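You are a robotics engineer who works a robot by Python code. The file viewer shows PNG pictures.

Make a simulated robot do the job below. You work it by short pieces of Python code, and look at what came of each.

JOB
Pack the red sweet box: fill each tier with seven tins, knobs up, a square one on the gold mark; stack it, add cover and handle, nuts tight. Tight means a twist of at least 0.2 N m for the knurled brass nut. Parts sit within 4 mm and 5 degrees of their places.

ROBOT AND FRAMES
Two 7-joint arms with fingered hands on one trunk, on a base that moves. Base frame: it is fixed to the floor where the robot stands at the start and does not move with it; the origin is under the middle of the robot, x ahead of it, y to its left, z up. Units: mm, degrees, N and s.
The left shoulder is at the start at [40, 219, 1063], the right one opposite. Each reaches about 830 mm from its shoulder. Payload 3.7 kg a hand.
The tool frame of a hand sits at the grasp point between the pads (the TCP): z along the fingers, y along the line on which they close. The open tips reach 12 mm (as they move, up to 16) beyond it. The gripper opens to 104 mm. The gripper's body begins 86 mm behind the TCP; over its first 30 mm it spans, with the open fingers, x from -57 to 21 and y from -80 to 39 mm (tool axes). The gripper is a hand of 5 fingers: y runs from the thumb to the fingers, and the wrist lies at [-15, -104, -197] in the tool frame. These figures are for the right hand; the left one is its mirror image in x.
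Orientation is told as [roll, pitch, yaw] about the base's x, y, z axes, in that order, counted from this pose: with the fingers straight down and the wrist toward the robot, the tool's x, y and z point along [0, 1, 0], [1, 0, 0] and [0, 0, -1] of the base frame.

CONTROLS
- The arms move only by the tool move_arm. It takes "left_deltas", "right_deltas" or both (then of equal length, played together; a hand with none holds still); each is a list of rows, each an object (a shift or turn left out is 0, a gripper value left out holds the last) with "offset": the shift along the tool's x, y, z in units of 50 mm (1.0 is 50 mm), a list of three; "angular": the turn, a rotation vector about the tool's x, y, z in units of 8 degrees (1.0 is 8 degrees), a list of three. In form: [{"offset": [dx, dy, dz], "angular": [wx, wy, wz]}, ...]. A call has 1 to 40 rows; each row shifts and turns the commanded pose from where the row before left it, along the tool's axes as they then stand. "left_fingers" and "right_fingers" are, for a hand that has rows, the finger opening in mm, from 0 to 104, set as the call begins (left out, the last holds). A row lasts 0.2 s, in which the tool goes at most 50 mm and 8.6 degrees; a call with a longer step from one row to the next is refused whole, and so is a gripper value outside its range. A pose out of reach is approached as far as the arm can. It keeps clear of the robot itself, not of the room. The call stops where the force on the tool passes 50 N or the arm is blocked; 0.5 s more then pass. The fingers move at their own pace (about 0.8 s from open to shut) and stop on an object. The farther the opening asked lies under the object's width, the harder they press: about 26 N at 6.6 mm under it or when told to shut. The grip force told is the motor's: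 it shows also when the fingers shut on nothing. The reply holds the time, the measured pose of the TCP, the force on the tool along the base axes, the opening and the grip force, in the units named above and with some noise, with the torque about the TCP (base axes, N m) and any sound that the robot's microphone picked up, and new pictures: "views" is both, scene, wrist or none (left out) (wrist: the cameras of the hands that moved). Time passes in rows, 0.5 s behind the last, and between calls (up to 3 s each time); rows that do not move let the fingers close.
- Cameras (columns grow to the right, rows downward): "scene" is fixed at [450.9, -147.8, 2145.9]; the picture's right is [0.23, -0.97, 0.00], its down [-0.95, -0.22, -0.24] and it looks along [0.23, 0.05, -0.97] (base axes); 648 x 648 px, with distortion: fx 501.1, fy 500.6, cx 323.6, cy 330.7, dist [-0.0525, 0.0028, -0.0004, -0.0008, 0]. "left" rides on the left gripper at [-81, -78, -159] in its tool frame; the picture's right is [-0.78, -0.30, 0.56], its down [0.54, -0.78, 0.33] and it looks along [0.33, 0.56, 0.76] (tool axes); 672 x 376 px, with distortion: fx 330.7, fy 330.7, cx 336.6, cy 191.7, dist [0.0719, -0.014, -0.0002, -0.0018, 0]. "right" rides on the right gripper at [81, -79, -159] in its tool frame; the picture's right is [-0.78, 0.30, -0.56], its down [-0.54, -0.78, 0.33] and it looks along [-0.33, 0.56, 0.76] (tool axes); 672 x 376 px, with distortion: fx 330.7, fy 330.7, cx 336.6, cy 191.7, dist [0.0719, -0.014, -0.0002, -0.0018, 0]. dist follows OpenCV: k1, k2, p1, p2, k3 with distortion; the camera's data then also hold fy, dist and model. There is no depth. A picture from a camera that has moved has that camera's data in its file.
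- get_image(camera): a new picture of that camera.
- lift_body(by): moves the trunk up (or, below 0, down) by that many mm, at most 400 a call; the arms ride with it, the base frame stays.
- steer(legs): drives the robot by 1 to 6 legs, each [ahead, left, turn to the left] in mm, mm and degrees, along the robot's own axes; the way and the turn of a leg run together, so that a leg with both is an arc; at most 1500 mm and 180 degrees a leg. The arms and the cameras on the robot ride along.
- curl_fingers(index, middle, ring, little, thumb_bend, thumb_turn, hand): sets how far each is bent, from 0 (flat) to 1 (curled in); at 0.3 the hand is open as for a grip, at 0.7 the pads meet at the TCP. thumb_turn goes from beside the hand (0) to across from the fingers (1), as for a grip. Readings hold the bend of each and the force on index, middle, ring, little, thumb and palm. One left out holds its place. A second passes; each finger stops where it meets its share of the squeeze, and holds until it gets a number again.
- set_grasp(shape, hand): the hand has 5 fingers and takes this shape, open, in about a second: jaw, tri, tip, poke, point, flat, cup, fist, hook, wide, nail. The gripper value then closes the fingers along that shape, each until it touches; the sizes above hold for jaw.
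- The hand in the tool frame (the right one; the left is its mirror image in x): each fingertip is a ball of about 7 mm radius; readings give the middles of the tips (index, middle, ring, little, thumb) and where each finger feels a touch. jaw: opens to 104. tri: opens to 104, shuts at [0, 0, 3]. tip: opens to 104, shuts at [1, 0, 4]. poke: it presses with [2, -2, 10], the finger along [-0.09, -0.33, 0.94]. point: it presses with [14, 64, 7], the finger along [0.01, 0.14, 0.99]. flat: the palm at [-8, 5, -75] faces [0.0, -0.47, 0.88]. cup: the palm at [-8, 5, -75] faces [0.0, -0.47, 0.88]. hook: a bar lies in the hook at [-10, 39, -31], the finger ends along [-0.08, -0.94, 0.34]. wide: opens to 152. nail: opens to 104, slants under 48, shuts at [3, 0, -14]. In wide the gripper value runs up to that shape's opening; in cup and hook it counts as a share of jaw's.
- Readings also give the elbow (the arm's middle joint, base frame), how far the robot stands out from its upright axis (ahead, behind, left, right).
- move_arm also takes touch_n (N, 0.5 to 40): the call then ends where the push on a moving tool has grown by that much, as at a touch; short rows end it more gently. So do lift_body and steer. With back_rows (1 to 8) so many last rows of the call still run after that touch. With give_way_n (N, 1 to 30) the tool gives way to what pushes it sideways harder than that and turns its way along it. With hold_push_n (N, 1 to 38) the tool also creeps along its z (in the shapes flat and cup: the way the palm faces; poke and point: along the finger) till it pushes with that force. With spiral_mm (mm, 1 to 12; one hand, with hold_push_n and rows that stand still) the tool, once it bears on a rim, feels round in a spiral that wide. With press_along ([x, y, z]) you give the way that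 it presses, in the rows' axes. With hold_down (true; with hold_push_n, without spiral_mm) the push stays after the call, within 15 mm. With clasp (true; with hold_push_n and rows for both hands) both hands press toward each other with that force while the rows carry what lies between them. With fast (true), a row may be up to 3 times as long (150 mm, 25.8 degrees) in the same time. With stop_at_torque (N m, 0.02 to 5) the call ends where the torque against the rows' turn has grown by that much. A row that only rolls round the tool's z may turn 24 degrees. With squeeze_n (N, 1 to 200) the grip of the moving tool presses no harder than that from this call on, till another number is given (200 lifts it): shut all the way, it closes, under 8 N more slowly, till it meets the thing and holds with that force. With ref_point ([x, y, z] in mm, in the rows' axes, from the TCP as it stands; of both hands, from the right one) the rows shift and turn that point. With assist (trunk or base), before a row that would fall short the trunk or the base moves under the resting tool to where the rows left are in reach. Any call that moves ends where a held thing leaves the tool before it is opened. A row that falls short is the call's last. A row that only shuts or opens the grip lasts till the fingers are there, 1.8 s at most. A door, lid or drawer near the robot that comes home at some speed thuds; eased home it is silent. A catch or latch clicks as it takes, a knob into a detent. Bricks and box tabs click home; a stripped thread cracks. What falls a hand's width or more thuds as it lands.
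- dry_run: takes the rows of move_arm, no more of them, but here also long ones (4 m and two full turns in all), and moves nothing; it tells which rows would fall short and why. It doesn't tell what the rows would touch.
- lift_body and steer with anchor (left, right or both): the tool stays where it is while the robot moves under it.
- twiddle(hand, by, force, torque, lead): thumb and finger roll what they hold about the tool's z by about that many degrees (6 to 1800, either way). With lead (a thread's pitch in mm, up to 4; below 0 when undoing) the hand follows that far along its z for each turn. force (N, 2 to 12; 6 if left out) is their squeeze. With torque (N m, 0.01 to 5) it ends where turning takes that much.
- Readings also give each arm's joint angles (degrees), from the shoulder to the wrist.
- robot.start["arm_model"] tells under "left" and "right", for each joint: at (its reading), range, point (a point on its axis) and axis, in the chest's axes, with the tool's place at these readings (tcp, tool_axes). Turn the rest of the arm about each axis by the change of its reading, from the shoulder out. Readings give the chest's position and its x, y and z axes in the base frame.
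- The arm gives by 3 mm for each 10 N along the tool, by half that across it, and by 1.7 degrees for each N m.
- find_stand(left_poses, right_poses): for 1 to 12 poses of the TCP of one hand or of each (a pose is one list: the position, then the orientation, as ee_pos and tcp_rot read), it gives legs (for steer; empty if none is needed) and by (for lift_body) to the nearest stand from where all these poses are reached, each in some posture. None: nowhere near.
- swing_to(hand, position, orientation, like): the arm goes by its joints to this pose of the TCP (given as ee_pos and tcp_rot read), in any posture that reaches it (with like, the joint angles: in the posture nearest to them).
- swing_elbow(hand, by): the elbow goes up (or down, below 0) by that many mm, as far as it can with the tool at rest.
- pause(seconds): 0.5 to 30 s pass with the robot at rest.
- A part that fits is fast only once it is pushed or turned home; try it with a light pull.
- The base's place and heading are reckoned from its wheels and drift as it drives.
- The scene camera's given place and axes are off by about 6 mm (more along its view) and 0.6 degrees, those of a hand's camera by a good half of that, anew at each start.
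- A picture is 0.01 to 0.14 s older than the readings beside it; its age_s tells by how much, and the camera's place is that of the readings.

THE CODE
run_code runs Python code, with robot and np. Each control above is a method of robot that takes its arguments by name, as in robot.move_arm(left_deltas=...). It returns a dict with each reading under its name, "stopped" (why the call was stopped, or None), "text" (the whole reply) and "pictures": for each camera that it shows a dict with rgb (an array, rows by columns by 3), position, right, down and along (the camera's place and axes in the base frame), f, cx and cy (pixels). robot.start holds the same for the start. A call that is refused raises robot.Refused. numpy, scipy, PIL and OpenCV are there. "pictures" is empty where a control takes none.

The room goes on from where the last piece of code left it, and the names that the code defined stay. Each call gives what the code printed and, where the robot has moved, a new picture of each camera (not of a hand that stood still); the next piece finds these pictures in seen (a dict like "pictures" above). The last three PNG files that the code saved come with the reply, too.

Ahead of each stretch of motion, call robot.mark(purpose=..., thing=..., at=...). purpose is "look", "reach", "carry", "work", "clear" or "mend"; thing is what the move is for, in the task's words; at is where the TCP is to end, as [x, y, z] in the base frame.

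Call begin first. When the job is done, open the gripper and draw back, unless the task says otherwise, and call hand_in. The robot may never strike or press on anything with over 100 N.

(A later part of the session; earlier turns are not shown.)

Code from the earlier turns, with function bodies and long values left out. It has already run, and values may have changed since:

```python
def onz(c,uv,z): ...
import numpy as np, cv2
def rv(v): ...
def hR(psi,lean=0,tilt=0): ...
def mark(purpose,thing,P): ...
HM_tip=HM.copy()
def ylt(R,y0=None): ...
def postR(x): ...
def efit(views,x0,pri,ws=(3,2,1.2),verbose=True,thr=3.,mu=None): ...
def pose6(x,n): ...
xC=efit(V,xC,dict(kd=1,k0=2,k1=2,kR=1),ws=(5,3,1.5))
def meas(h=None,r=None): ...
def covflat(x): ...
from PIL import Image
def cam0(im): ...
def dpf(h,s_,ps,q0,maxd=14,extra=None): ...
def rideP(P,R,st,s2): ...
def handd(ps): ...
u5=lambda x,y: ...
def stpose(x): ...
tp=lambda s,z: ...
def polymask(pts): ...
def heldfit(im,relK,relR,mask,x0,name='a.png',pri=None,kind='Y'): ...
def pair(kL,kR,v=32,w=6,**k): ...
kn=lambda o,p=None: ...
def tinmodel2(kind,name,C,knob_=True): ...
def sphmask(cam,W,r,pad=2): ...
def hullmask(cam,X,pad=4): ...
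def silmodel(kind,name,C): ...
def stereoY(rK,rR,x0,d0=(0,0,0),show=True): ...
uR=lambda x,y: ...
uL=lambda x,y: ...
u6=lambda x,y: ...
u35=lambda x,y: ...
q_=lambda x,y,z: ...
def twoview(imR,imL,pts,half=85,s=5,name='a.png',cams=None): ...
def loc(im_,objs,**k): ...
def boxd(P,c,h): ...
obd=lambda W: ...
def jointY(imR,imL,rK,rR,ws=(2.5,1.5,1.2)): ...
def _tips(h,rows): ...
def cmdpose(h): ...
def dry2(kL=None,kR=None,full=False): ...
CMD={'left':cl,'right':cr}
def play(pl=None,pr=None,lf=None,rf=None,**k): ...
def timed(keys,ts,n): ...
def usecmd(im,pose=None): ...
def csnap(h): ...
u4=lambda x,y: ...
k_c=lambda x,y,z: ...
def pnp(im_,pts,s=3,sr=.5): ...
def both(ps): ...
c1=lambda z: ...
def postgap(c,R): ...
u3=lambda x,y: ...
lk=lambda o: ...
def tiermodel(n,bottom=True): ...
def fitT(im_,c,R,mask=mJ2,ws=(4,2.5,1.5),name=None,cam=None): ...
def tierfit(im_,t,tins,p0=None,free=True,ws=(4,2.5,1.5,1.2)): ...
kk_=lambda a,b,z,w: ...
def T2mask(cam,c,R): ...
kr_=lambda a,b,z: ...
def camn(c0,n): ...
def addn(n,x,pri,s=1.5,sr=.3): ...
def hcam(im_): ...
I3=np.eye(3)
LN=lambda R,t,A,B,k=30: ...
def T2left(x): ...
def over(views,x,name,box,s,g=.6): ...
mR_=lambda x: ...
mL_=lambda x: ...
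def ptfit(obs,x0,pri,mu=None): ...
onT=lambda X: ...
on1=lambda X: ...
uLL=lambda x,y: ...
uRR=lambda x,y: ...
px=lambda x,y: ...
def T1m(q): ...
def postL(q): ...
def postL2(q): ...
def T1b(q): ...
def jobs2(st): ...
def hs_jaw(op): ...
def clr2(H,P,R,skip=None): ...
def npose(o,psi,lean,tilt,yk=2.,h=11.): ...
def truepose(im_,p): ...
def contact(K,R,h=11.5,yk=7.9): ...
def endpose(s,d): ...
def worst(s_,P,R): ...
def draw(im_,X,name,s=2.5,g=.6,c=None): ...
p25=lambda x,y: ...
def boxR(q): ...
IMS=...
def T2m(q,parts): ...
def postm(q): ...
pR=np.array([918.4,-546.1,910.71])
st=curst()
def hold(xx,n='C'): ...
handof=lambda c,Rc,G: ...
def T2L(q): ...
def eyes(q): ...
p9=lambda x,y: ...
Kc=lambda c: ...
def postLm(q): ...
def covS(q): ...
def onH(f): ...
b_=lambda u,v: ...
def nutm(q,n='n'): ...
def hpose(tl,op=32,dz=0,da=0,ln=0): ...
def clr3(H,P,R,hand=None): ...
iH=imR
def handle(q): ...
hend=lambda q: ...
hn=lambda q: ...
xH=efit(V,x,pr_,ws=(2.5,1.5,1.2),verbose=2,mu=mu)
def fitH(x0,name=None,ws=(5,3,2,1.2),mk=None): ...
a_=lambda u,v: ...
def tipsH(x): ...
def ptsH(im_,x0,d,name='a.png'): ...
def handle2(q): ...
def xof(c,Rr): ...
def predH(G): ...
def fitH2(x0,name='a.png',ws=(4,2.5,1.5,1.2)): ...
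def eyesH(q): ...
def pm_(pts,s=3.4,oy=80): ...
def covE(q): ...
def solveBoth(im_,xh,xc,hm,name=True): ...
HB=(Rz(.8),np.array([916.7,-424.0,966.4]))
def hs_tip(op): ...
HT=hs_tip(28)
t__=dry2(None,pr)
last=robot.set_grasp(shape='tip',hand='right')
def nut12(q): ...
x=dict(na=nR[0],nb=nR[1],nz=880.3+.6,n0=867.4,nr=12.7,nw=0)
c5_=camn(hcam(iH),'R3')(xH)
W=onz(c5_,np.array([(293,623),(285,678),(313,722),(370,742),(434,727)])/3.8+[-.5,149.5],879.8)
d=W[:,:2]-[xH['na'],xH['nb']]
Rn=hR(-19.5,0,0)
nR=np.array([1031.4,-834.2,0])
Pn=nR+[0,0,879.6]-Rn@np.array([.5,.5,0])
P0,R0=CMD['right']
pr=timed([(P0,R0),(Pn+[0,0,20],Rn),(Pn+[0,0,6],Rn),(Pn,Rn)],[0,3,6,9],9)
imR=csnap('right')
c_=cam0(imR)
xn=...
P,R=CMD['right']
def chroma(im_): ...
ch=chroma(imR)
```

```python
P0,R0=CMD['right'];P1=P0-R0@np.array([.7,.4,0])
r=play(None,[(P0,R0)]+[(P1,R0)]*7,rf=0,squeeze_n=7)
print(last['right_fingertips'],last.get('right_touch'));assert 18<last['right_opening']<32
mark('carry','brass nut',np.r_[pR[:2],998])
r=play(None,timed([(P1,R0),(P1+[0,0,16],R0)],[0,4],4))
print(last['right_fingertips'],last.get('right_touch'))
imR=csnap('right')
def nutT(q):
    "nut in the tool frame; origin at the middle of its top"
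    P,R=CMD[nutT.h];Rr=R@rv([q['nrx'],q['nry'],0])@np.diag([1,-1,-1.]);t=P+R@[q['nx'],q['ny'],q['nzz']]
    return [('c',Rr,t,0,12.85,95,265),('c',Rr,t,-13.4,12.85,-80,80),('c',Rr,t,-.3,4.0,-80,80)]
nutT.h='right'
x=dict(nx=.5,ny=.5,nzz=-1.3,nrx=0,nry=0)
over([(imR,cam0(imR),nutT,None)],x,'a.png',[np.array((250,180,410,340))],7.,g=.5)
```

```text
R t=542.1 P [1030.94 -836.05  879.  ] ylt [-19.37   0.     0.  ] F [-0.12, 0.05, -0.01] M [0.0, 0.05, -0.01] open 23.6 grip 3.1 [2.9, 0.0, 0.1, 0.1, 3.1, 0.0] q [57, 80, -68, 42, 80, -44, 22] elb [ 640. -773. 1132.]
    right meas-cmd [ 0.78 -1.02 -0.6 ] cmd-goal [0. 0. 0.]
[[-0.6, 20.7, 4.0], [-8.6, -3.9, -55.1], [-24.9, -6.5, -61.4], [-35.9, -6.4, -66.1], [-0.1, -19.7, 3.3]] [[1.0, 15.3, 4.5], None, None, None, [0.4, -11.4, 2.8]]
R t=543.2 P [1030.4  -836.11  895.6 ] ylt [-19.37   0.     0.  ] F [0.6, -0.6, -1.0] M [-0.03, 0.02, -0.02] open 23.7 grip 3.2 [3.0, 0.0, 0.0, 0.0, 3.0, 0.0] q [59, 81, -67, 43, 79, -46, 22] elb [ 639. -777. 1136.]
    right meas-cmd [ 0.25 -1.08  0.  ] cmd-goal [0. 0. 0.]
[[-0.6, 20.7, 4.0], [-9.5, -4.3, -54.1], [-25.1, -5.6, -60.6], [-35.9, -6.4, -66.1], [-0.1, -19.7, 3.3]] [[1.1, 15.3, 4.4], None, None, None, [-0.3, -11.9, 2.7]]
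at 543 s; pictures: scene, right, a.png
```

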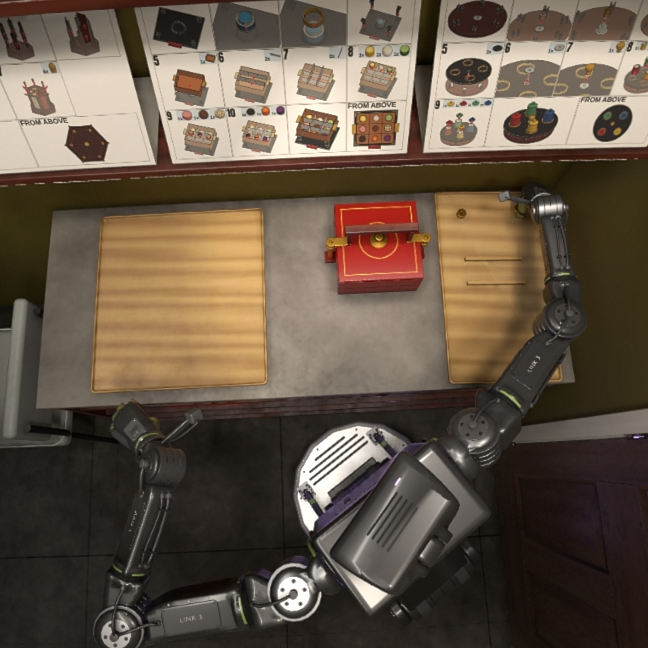

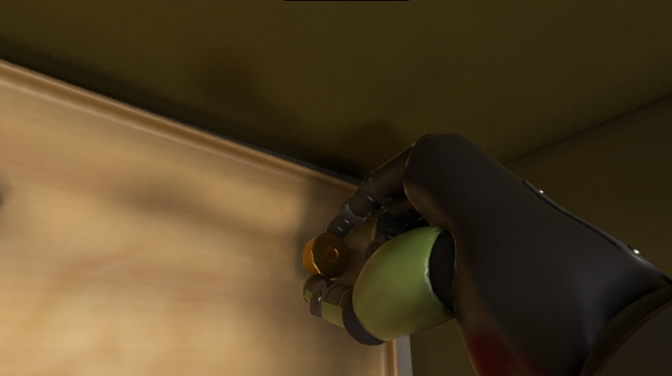

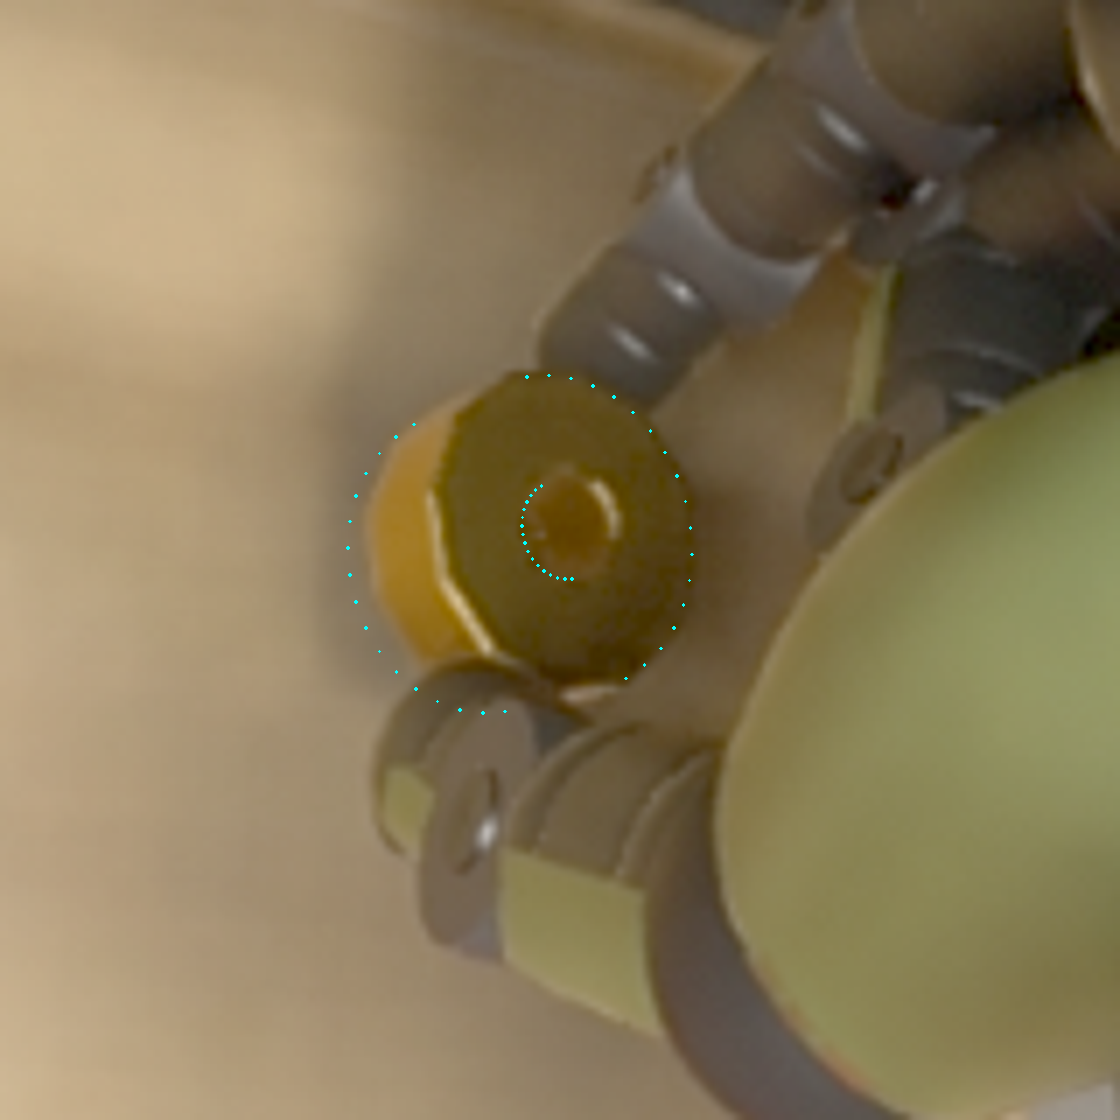

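```python
P0,R0=CMD['right'];Rp_=hR(10,0,0);Pp_=np.array([pR[0]+.8,pR[1]-2.2,1006.5])-Rp_@np.array([0,.8,0])
keys=[(P0,R0),(np.array([1005,-790,918.]),hR(-15,0,0)),(np.array([958,-680,968.]),hR(-3,0,0)),(Pp_+[8,-36,10],hR(8,0,0)),(Pp_+[0,-4,6],Rp_),(Pp_,Rp_)]
pr=timed(keys,[0,5,11,17,21,24],24)
print([min(clr3(HT,*p,HB).values()) for p in pr]);v,Q=dpf('right',st,pr,np.array(last['right_joint angles']));print(round(v),[round(worst(st,*p)[1]) for p in pr[::3]],max(np.linalg.norm(a[0]-b[0]) for a,b in zip(pr[:-1],pr[1:])))
t__=dry2(None,pr);print(t__);assert t__.startswith('every row') and v>5
r=play(None,pr);print(last['right_fingertips'],last.get('right_touch'))
imR=csnap('right')
def nutT(q):
    "nut in the tool frame; origin at the middle of its top"
    P,R=CMD[nutT.h];Rr=R@rv([q['nrx'],q['nry'],0])@np.diag([1,-1,-1.]);t=P+R@[q['nx'],q['ny'],q['nzz']]
    return [('c',Rr,t,-.3,12.85,95,265),('c',Rr,t,-q.get('nh',10.8),12.85,-80,40),('c',Rr,t,-.3,3.9,-80,80)]
nutT.h='right'
x=dict(nx=0,ny=.8,nzz=-1.3,nrx=0,nry=0)
postR=lambda q:[('c',I3,np.r_[pR[:2],0],987.5,3.5,0,350),('c',I3,np.r_[pR[:2],0],970.8,12.6,0,350)]
over([(imR,cam0(imR),lambda q:nutT(q)+postR(q),None)],x,'a.png',[np.array((220,180,400,340))],7.,g=.7)
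```

```text
[38.8, 40.4, 44.6, 50.4, 57.0, 63.4, 70.1, 77.9, 86.4, 94.9, 103.0, 104.6, 96.9, 81.3, 67.5, 57.1, 47.0, 38.7, 30.7, 23.6, 19.1, 17.0, 15.5, 13.9, 13.3]
-999 [-778, -794, -811, -821, -821, -815, -806, -799, -798] 23.99353847584862
every row is in reach
Traceback (most recent call last):
  File "code321", line 5, in <module>
    t__=dry2(None,pr);print(t__);assert t__.startswith('every row') and v>5
                                        ^^^^^^^^^^^^^^^^^^^^^^^^^^^^^^^^^^^
AssertionError
at 543 s; pictures: scene
```

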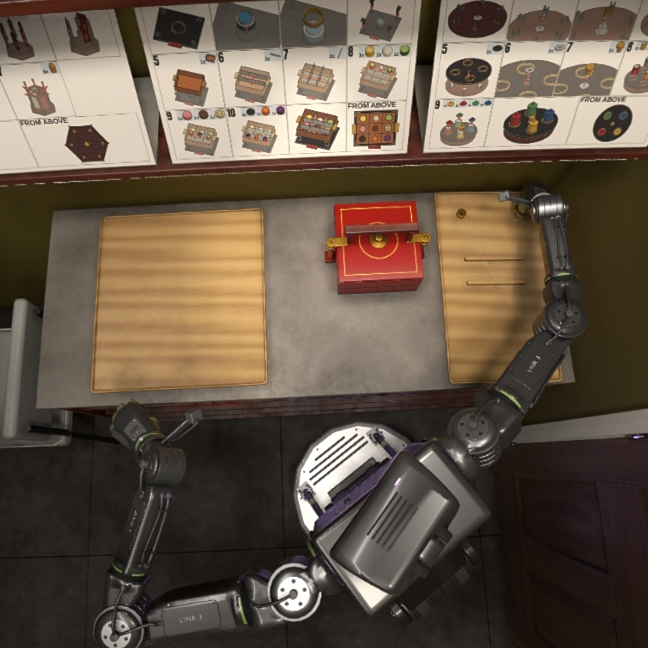

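```python
print(dpf('right',st,pr,np.array(last['right_joint angles']),maxd=25)[0])
r=play(None,pr);print(last['right_fingertips'],last.get('right_touch'))
imR=csnap('right')
def nutT(q):
    "nut in the tool frame; origin at the middle of its top"
    P,R=CMD[nutT.h];Rr=R@rv([q['nrx'],q['nry'],0])@np.diag([1,-1,-1.]);t=P+R@[q['nx'],q['ny'],q['nzz']]
    return [('c',Rr,t,-.3,12.85,95,265),('c',Rr,t,-q.get('nh',10.8),12.85,-80,40),('c',Rr,t,-.3,3.9,-80,80)]
nutT.h='right'
x=dict(nx=0,ny=.8,nzz=-1.3,nrx=0,nry=0)
postR=lambda q:[('c',I3,np.r_[pR[:2],0],987.5,3.5,0,350),('c',I3,np.r_[pR[:2],0],970.8,12.6,0,350)]
over([(imR,cam0(imR),lambda q:nutT(q)+postR(q),None)],x,'a.png',[np.array((220,180,400,340))],7.,g=.7)
```

```text
40.633846582406726
R t=548.3 P [ 918.59 -548.39 1007.3 ] ylt [ 9.93 -0.    0.2 ] F [0.0, -0.4, -0.3] M [0.0, -0.06, 0.01] open 24.0 grip 2.8 [2.8, 0.1, 0.1, 0.0, 2.9, 0.0] q [63, 86, -54, 102, 65, -72, 44] elb [ 621. -792. 1160.]
    right meas-cmd [0.18 0.05 0.8 ] cmd-goal [0. 0. 0.]
[[-0.6, 20.7, 4.0], [-9.5, -4.3, -54.1], [-25.1, -5.6, -60.6], [-35.9, -6.4, -66.1], [0.6, -18.3, 2.4]] [[1.0, 15.1, 3.8], None, None, None, [-0.2, -11.7, 3.7]]
at 548 s; pictures: scene, right, a.png
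```

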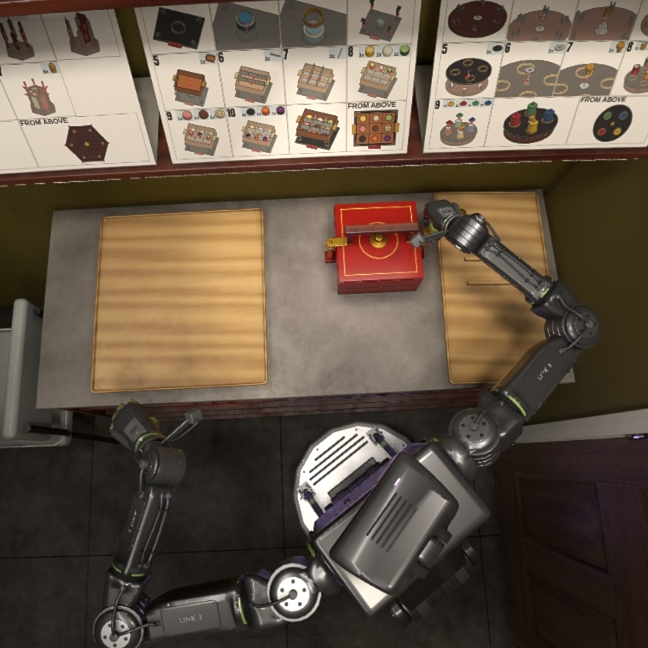

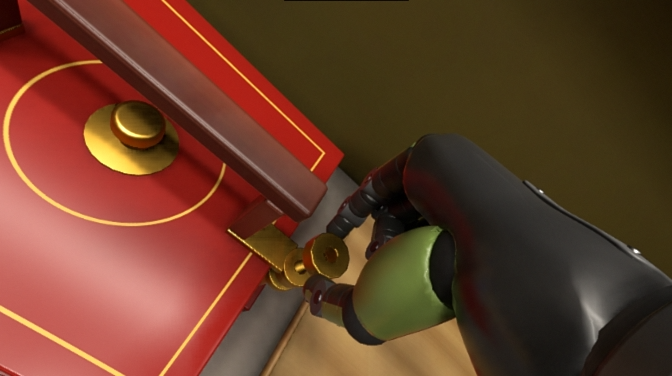

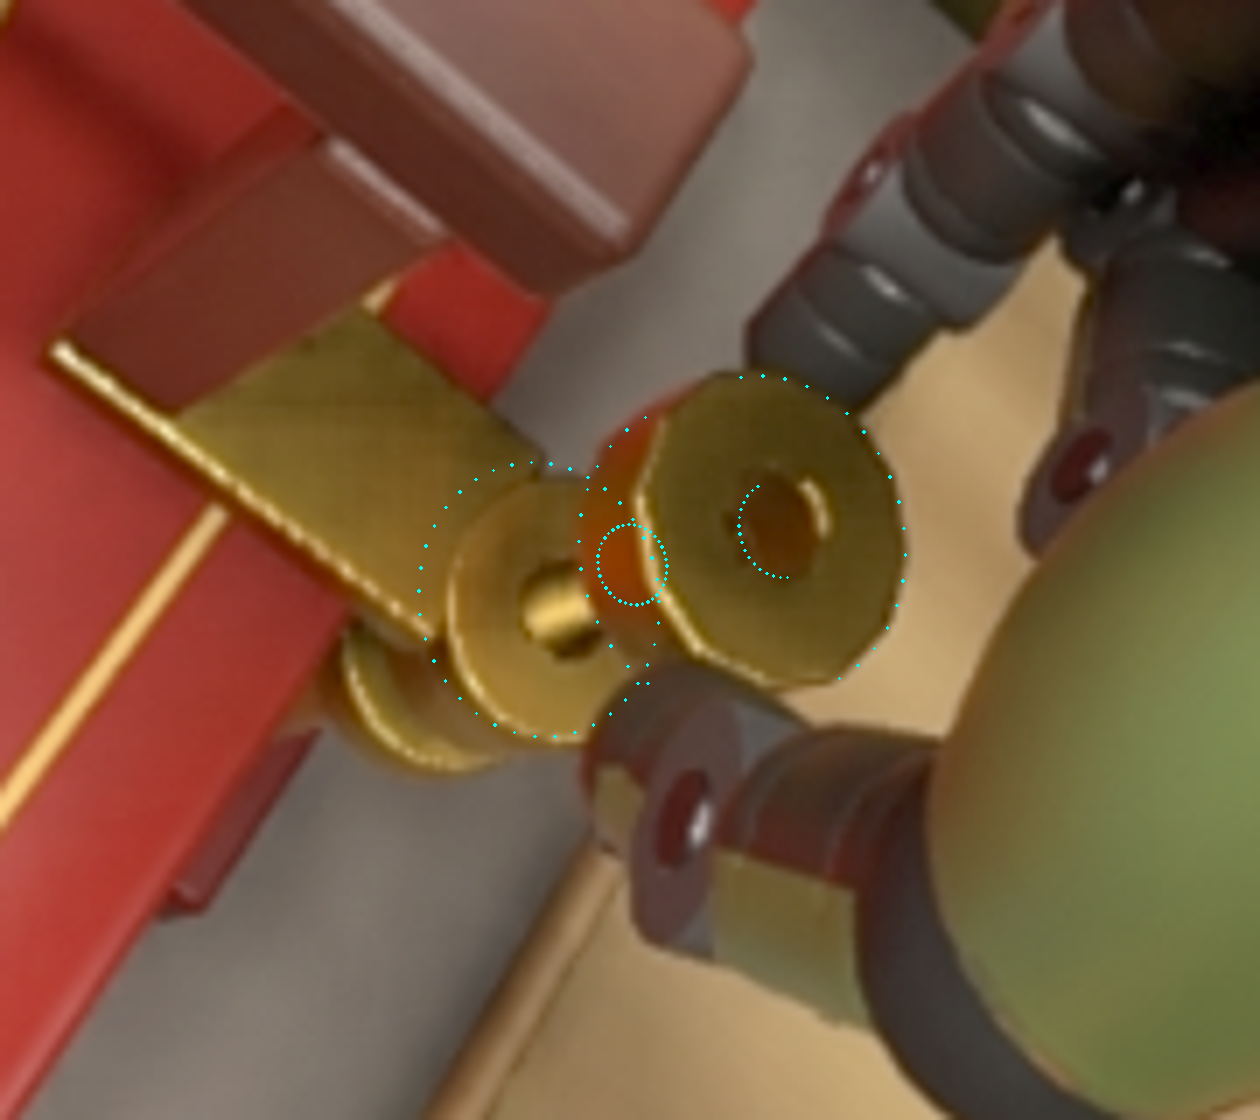

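```python
c_=cam0(imR);hm2=pm_([(0,0),(170,0),(330,182),(325,215),(350,240),(350,345),(300,300),(268,285),(225,232),(245,205),(90,70),(0,15)],1,0)|HM_tip
x=dict(xC);x.update(Ca=917.2,Cb=-426,Cz=967,Cw=.8,Crx=0,Cry=0)
xc=efit([(imR,c_,covflat,hm2)],x,dict(Ca=4,Cb=4,Cz=3,Cw=1,Crx=.4,Cry=.4),ws=(5,3,1.5,1.2),verbose=2)
Rc_,tc_=pose6(xc,'C');eR=tc_+Rc_@[0,-122.1,0];print('cover eyelet',eR)
xn=efit([(imR,c_,nutT,None)],dict(nx=0,ny=.8,nzz=-1.3,nrx=0,nry=0,nh=10.8),dict(nx=2,ny=2,nzz=.3,nrx=3,nry=3,nh=.5),ws=(2,1.5,1.2),verbose=2)
def postE(q):
    t=np.array([q['pa'],q['pb'],0]);return [('s',I3,t,eR[2]+6.5,eR[2]+9.5,3.8,4),('c',I3,np.array([q['ea'],q['eb'],0]),eR[2]+4.4,12.55,15,100),('c',I3,np.array([q['ea'],q['eb'],0]),eR[2]+4.4,12.55,-95,-75)]
xp=efit([(imR,c_,postE,None)],dict(pa=eR[0],pb=eR[1],ea=eR[0],eb=eR[1]),dict(pa=.8,pb=.8,ea=1,eb=1),ws=(2,1.5,1.2),verbose=2)
x=dict(xn);x.update(xp)
over([(imR,c_,lambda q:nutT(q)+postE(q)+[('c',I3,np.r_[eR[:2],0],eR[2]+4.4,4.7,0,350)],None)],x,'a.png',[np.array((260,215,360,305))],12.,g=.7)
P,R=CMD['right'];Rr=R@rv([xn['nrx'],xn['nry'],0]);nb_=P+R@[xn['nx'],xn['ny'],xn['nzz']]+Rr@[0,0,13.4];print('nut bottom',nb_)
```

```text
n [56] res 0.22 Ca=917.10(0.06) Cb=-426.18(0.07) Cz=966.69(0.16) Cw=0.83(0.07) Crx=0.11(0.17) Cry=-0.17(0.12)
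cover eyelet [ 918.87 -548.27  966.47]
n [47] res 0.41 nx=0.29(0.19) ny=0.38(0.18) nzz=-1.27(0.29) nrx=-4.74(1.18) nry=-0.33(1.06) nh=10.25(0.29)
n [17] res 0.34 pa=918.78(0.66) pb=-548.11(0.47) ea=919.12(0.14) eb=-548.10(0.19)
nut bottom [ 919.84 -547.97  994.42]
at 548 s; pictures: a.png
```

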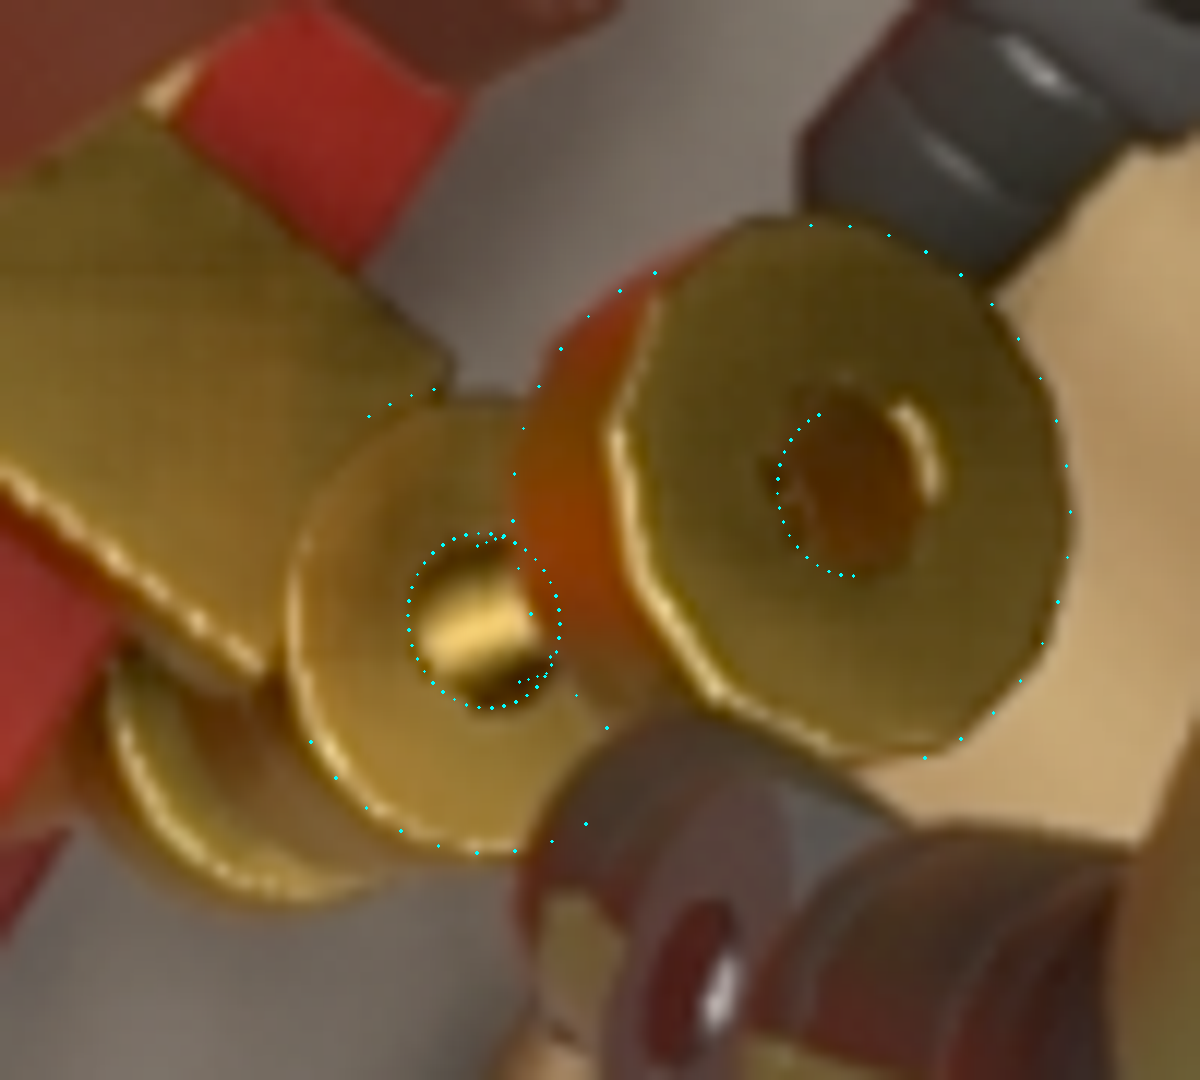

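```python
P0,R0=CMD['right'];sh=np.array([-.4,-.05,0]);dz=np.cumsum([0,1.5,1.5,1.5,1,1,1,1,1,1])
r=play(None,[(P0+sh*min(1,i/2)-[0,0,d_],R0) for i,d_ in enumerate(dz)],touch_n=1.5)
print('lowered',P0[2]-CMD['right'][0][2],last['right_fingertips'],last.get('right_touch'))
def nutlook(x0=None,name='a.png'):
    im_=csnap('right');c_=cam0(im_)
    x=dict(xc);xc_=efit([(im_,c_,covflat,hm2)],x,dict(Ca=4,Cb=4,Cz=3,Cw=1,Crx=.4,Cry=.4),ws=(3,1.5,1.2))
    xn_=efit([(im_,c_,nutT,None)],x0 or dict(nx=.15,ny=.6,nzz=-1.3,nrx=0,nry=0,nh=10.4),dict(nx=2,ny=2,nzz=1,nrx=3,nry=3),ws=(3,2,1.2),verbose=2)
    Rc_,tc_=pose6(xc_,'C');e=tc_+Rc_@[0,-122.1,0];P,R=CMD['right'];print('nut top rel. eyelet',P+R@[xn_['nx'],xn_['ny'],xn_['nzz']]-e)
    over([(im_,c_,nutT,None)],xn_,name,[np.array((250,190,380,320))],8.,g=.7);return im_,xn_,e
imR,xn,eR=nutlook()
```

```text
R t=550.5 P [ 918.79 -548.45  996.8 ] ylt [ 9.93 -0.    0.2 ] F [-1.1, -0.3, -0.7] M [-0.03, -0.01, 0.0] open 24.1 grip 3.3 [2.4, 0.0, 0.0, 0.0, 2.9, 0.0] q [62, 86, -54, 102, 65, -70, 44] elb [ 620. -796. 1159.]
    right meas-cmd [0.77 0.04 0.8 ] cmd-goal [0. 0. 0.]
lowered 10.5 [[-0.6, 20.7, 4.0], [-9.5, -4.3, -54.1], [-25.1, -5.6, -60.6], [-35.9, -6.4, -66.1], [0.3, -18.6, 2.5]] [[1.3, 14.6, 3.4], None, None, None, [0.7, -12.6, 3.2]]
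n [56] res 0.17 Ca=917.14(0.05) Cb=-426.73(0.06) Cz=966.09(0.15) Cw=0.87(0.07) Crx=0.15(0.15) Cry=-0.27(0.10)
n [48] res 0.37 nx=-0.25(0.33) ny=0.64(0.30) nzz=-1.09(0.64) nrx=-2.82(1.05) nry=1.84(0.95)
nut top rel. eyelet [-0.32  0.19 31.32]
at 550 s; pictures: scene, right, a.png
```

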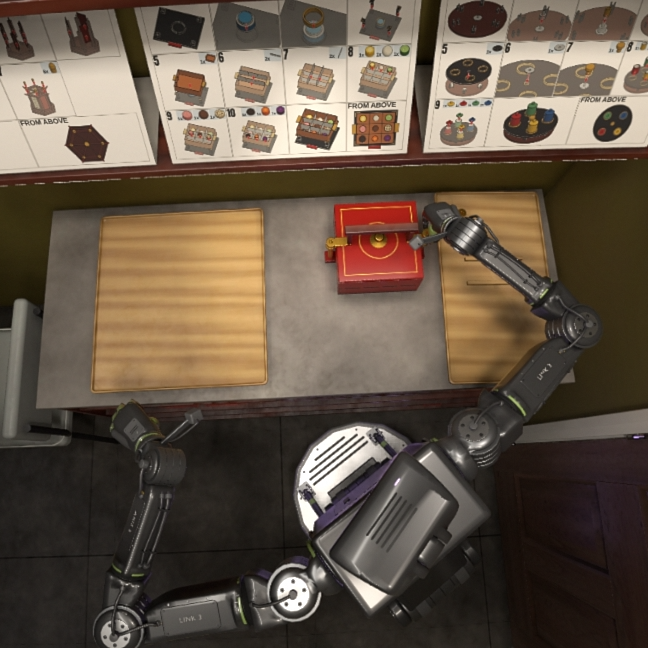

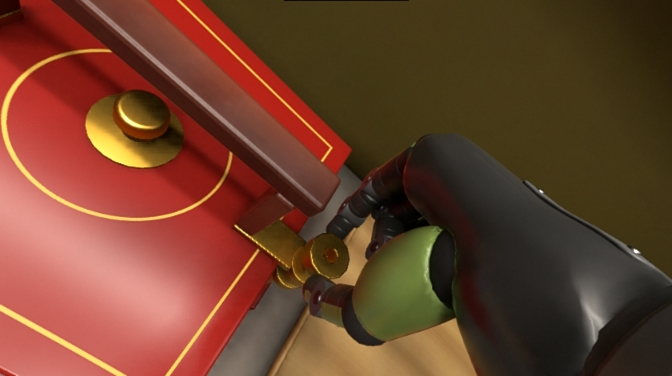

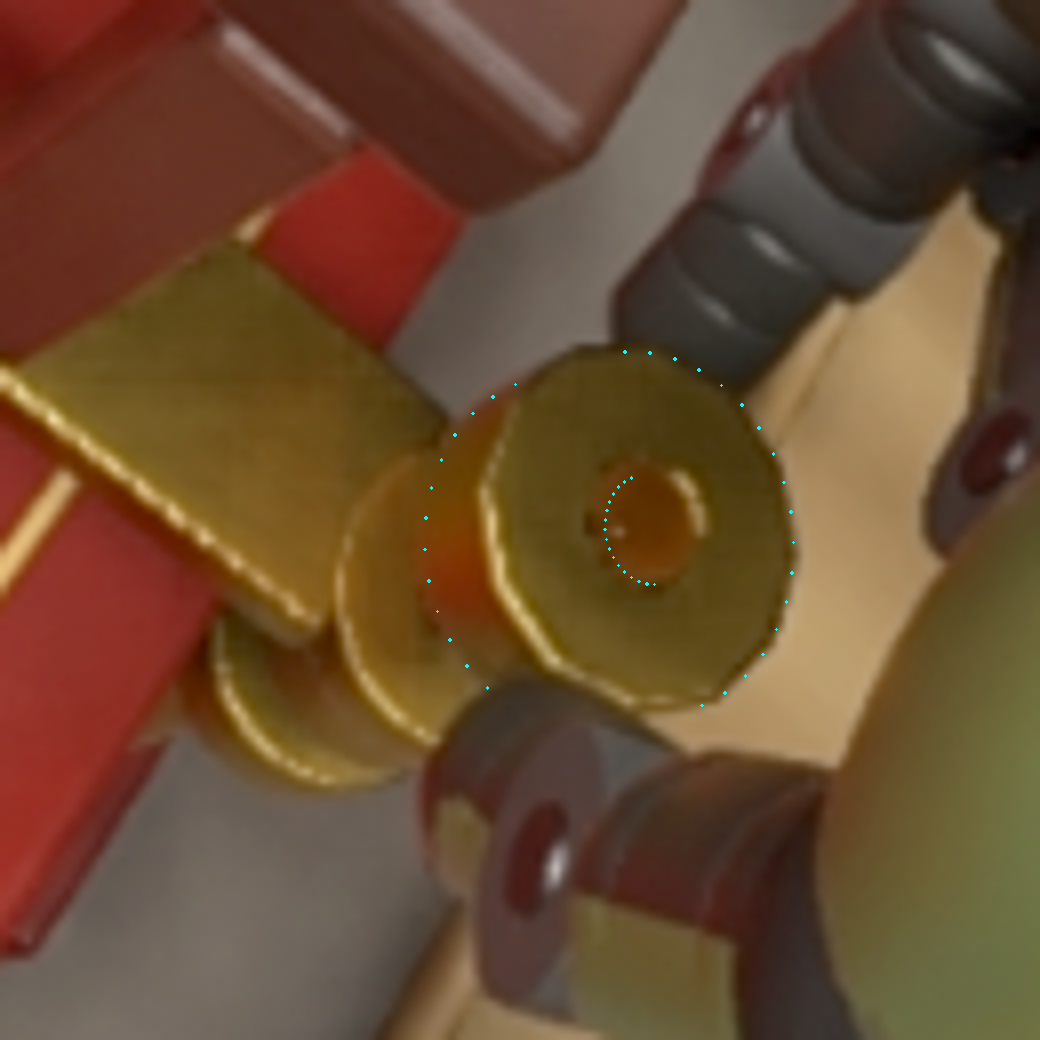

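```python
P0,R0=CMD['right']
r=play(None,[(P0-[0,0,d_],R0) for d_ in np.arange(0,6.1,.75)],touch_n=1.5)
print('lowered',P0[2]-CMD['right'][0][2],last['right_fingertips'],last.get('right_touch'))
imR,xn,eR=nutlook()
```

```text
R t=552.9 P [ 919.7  -549.64  991.7 ] ylt [ 9.93 -0.    0.2 ] F [-1.0, -1.2, 2.2] M [0.01, 0.0, 0.01] open 24.1 grip 3.4 [2.7, 0.0, 0.0, 0.0, 3.8, 0.0] q [61, 86, -55, 103, 64, -69, 45] elb [ 621. -799. 1157.]
  STOP: stopped in row 8 (right hand): the force on the tool changed by as much as was asked; the commanded pose now lies on the row's line, as far along as the tool got
    right meas-cmd [ 1.28 -0.62  1.7 ] cmd-goal [ 0.4  -0.53  0.  ]
lowered 6.0 [[0.2, 18.8, 4.3], [-9.5, -4.3, -54.1], [-25.1, -5.6, -60.6], [-35.9, -6.4, -66.1], [0.3, -18.6, 2.5]] [[0.6, 14.0, 4.0], None, None, None, [1.2, -12.9, 3.3]]
n [53] res 0.24 Ca=917.59(0.06) Cb=-426.84(0.07) Cz=966.61(0.15) Cw=0.68(0.07) Crx=-0.07(0.15) Cry=-0.05(0.10)
n [45] res 0.40 nx=0.73(0.36) ny=-0.05(0.30) nzz=-1.18(0.65) nrx=-3.13(1.16) nry=-6.43(1.20)
nut top rel. eyelet [-0.81  0.63 24.43]
at 553 s; pictures: scene, right, a.png
```

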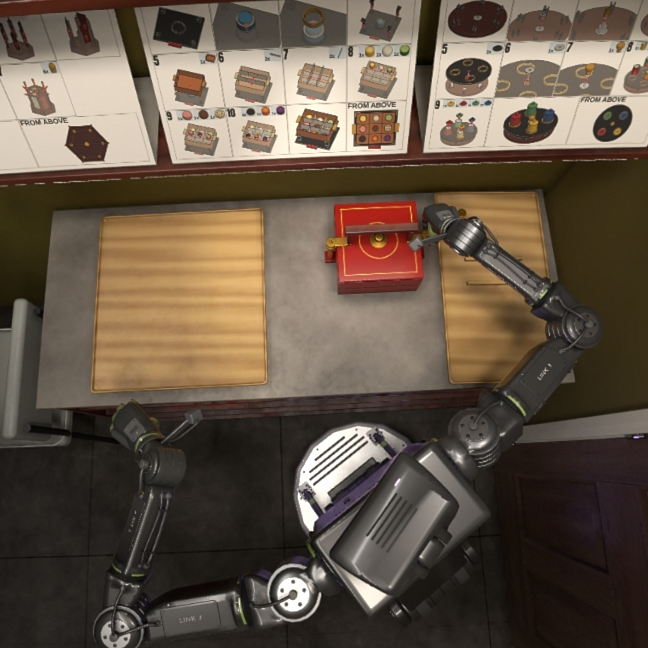

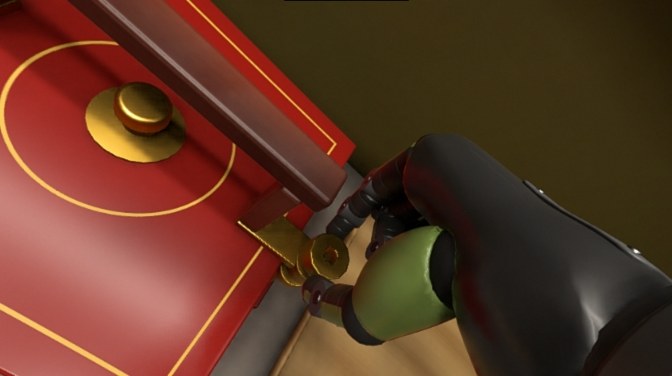

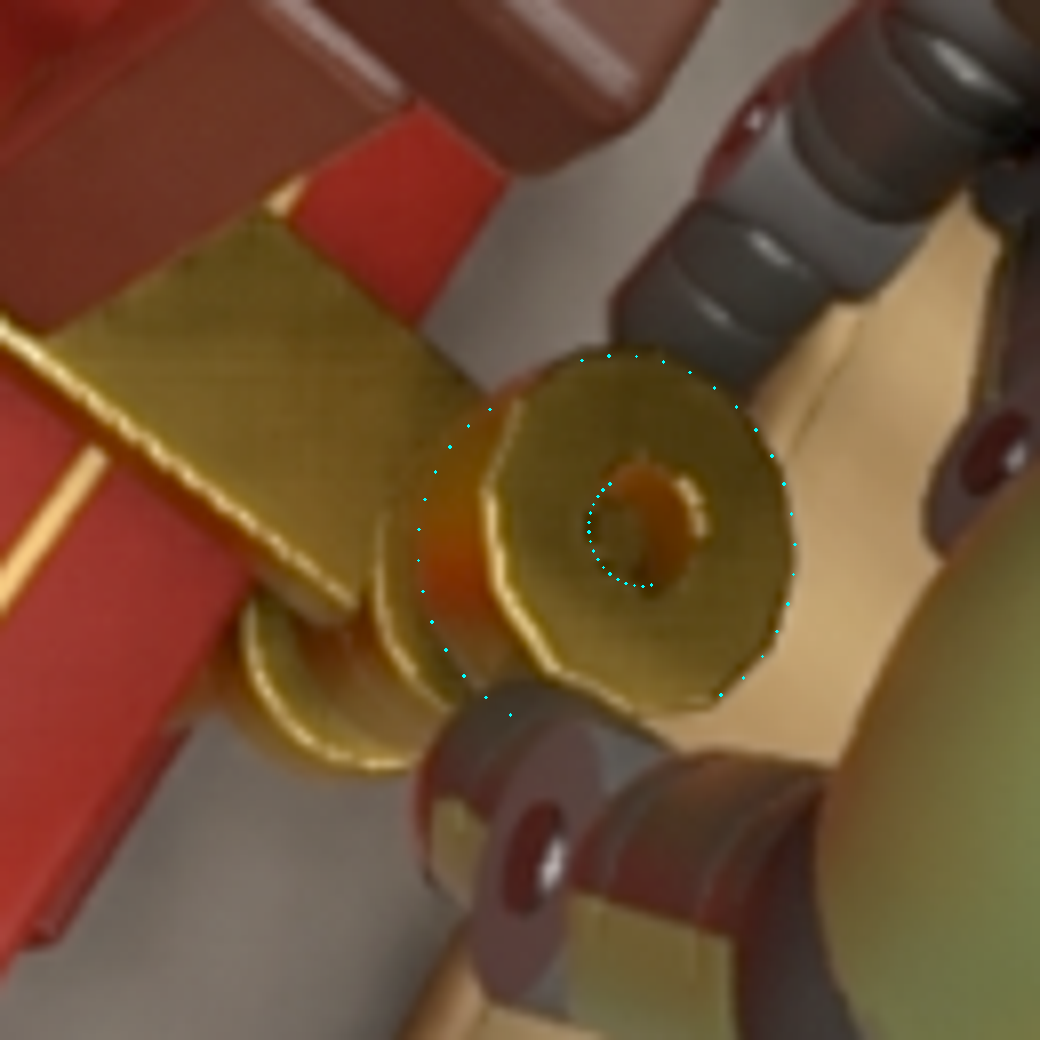

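```python
mark('work','brass nut',CMD['right'][0]-[0,0,8])
P0=CMD['right'][0].copy()
r=robot.twiddle(hand='right',by=360,force=6,lead=1.25);last=r;print(r['text'])
CMD['right']=cmdpose('right');print(CMD['right'][0]-P0,ylt(CMD['right'][1]))
imR,xn,eR=nutlook()
```

```text
clock: 571.5
left_ee_pos: [442.3, 260.1, 1045.5]
left_tcp_rot: [0.1, -12.1, 64.6]
left_force: [-0.6, 0.7, -0.4]
left_moment: [0.0, 0.0, 0.01]
left_opening: 25.0
left_grasp_force: 0.1
left_shape: jaw
left_bend: [0.61, 0.6, 0.61, 0.61, 0.6, 1.0]
left_finger forces: [0.0, 0.1, 0.0, 0.1, 0.0, 0.1]
left_fingertips: [[-5.7, 18.9, 3.7], [11.0, 18.9, 3.1], [26.9, 18.8, -0.6], [41.9, 21.3, -12.0], [-0.2, -20.5, 3.0]]
left_joint angles: [87.3, 67.0, -76.1, 122.8, 49.6, -81.7, 68.7]
left_elbow: [76.2, 139.8, 1164.2]
right_ee_pos: [1045.2, -268.7, 989.4]
right_tcp_rot: [0.0, 0.2, 25.7]
right_force: [-0.1, -0.8, -0.3]
right_moment: [0.02, -0.01, -0.02]
right_opening: 30.9
right_grasp_force: 0.0
right_shape: tip
right_bend: [0.58, 0.93, 0.95, 0.96, 0.61, 1.0]
right_finger forces: [0.0, 0.0, 0.0, 0.0, 0.1, 0.1]
right_fingertips: [[6.8, 22.7, 4.6], [-8.6, -3.3, -46.8], [-24.9, -5.6, -54.4], [-36.8, -6.1, -61.7], [-7.8, -21.5, 2.4]]
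right_joint angles: [60.6, 86.4, -54.9, 102.7, 64.3, -68.7, 44.9]
right_elbow: [826.9, -590.4, 1156.6]
trunk travel left (down, up): [-403.0, 69.0]
robot x, y, heading: [360.1, -314.2, 51.4]
stands out: [552.0, 342.0, 572.0, 595.0]
chest position: [359.3, -314.8, 1165.9]
chest axes: [[0.6241, 0.7814, -0.0013], [-0.7814, 0.6241, 0.0006], [0.0013, 0.0006, 1.0]]
fingers rolled: 358.0
strokes: 9
[ 0.03 -0.06 -1.  ] [ 9.99 -0.01 -0.01]
n [52] res 0.21 Ca=917.43(0.06) Cb=-426.74(0.07) Cz=966.75(0.15) Cw=0.66(0.07) Crx=-0.08(0.15) Cry=-0.08(0.10)
n [47] res 0.43 nx=1.14(0.32) ny=-0.83(0.30) nzz=-2.20(0.62) nrx=-4.81(1.20) nry=0.52(1.03)
nut top rel. eyelet [-1.41  0.73 24.28]
at 571 s; pictures: scene, right, a.png
```

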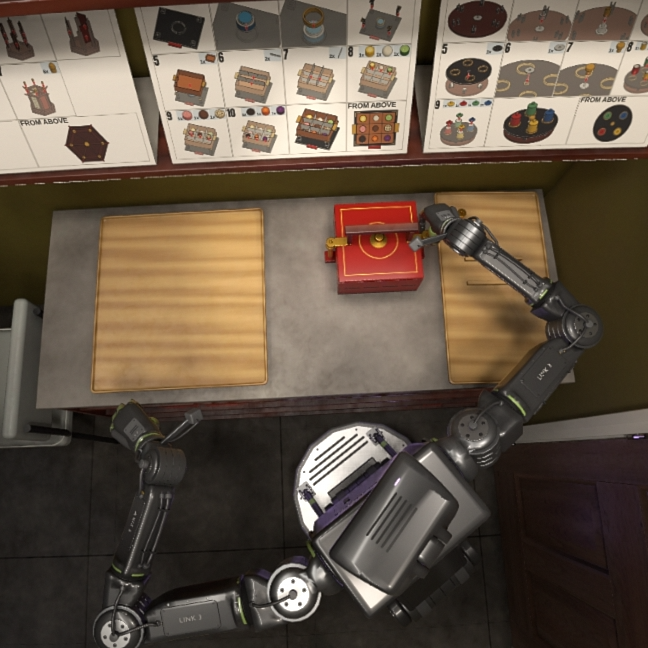

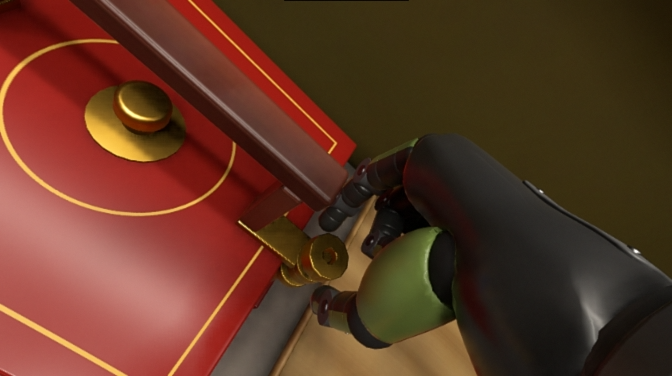

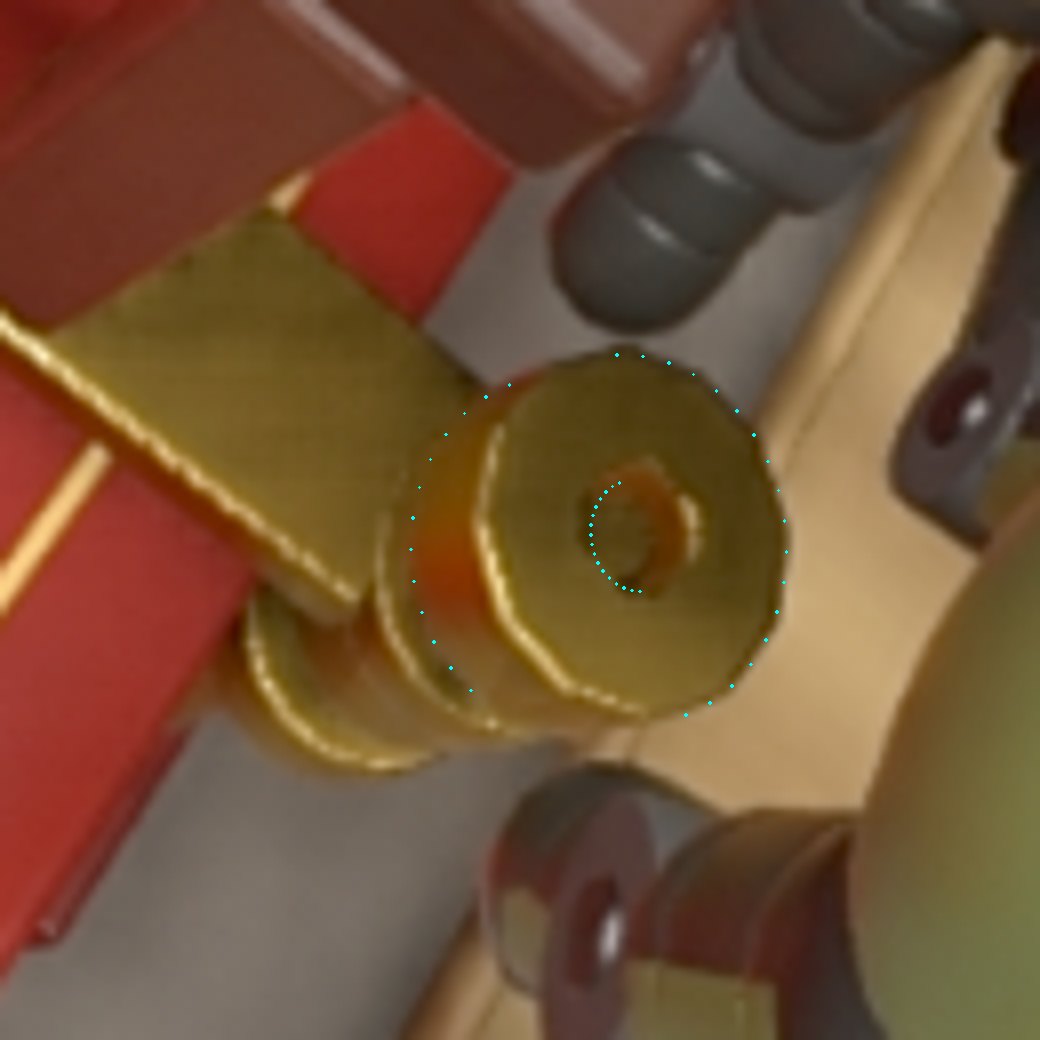

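```python
def nutW(q):
    t=np.array([q['wa'],q['wb'],0]);return [('c',I3,t,q['wz']-.3,12.85,95,265),('c',I3,t,q['wz']-.4,12.3,-60,60)]
def nutz(im_,z0,name=None,side=-1,mk=None,off=(0.,0.)):
    c_=cam0(im_);xc_=efit([(im_,c_,covflat,hm2 if mk is None else mk)],dict(xc),dict(Ca=4,Cb=4,Cz=3,Cw=1,Crx=.4,Cry=.4),ws=(3,1.5,1.2),verbose=False)
    Rc_,tc_=pose6(xc_,'C');e=tc_+Rc_@[0,side*122.1,0]
    m=lambda q:nutW(q)[:1]
    x=efit([(im_,c_,m,None)],dict(wa=e[0]+off[0],wb=e[1]+off[1],wz=e[2]+z0),dict(wa=.02,wb=.02,wz=3),ws=(3,2,1.2),verbose=False);print(im_['id'],'nut top over the cover %.2f'%(x['wz']-e[2]),'hand over the cover %.2f'%(meas(im_['cam'],im_['r'])[0][2]-e[2]))
    if name: over([(im_,c_,nutW,None)],x,name,[np.array((250,190,380,320))],8.,g=.7)
    return x['wz']-e[2]
ids=sorted((k for k in IMS if k[0]=='R' and k[1:].isdigit()),key=lambda k:int(k[1:]))[-2:]
for k in ids: zt=nutz(IMS[k],24.5)
P0=CMD['right'][0].copy()
r=robot.twiddle(hand='right',by=1150,force=6,lead=1.25);last=r;print('\n'.join(l for l in r['text'].split('\n') if not l.startswith(('left','chest','robot x','stands','trunk'))))
CMD['right']=cmdpose('right');print(CMD['right'][0]-P0,ylt(CMD['right'][1]))
imR=csnap('right');zt=nutz(imR,zt-4,'a.png')
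```

```text
R183 nut top over the cover 24.45 hand over the cover 23.24
R184 nut top over the cover 22.98 hand over the cover 22.08
clock: 665.5
right_ee_pos: [1019.8, -290.6, 1023.8]
right_tcp_rot: [1.1, 0.8, -124.9]
right_force: [0.9, -1.6, 1.0]
right_moment: [0.06, 0.06, 0.0]
right_opening: 88.3
right_grasp_force: 0.1
right_shape: tip
right_bend: [0.31, 0.93, 0.95, 0.96, 0.38, 0.95]
right_finger forces: [0.1, 0.1, 0.0, 0.0, 1.0, 0.0]
right_fingertips: [[-0.2, 57.5, 2.1], [-9.4, -3.8, -47.1], [-25.1, -7.1, -54.6], [-36.2, -8.2, -62.5], [6.3, -55.5, 2.1]]
right_touch: [-, -, -, -, [-2.2, -60.7, -18.8]]
right_joint angles: [123.3, 46.2, -146.2, 57.8, 120.3, -114.1, 172.6]
right_elbow: [853.3, -402.9, 1273.6]
stopped: the force on the tool changed by as much as was asked; the commanded pose is now the measured one
fingers rolled: 1023.0
strokes: 23
[-33.04 -14.52  35.85] [-141.63    1.06    0.54]
R185 nut top over the cover 17.62 hand over the cover 57.73
at 666 s; pictures: scene, right, a.png
```

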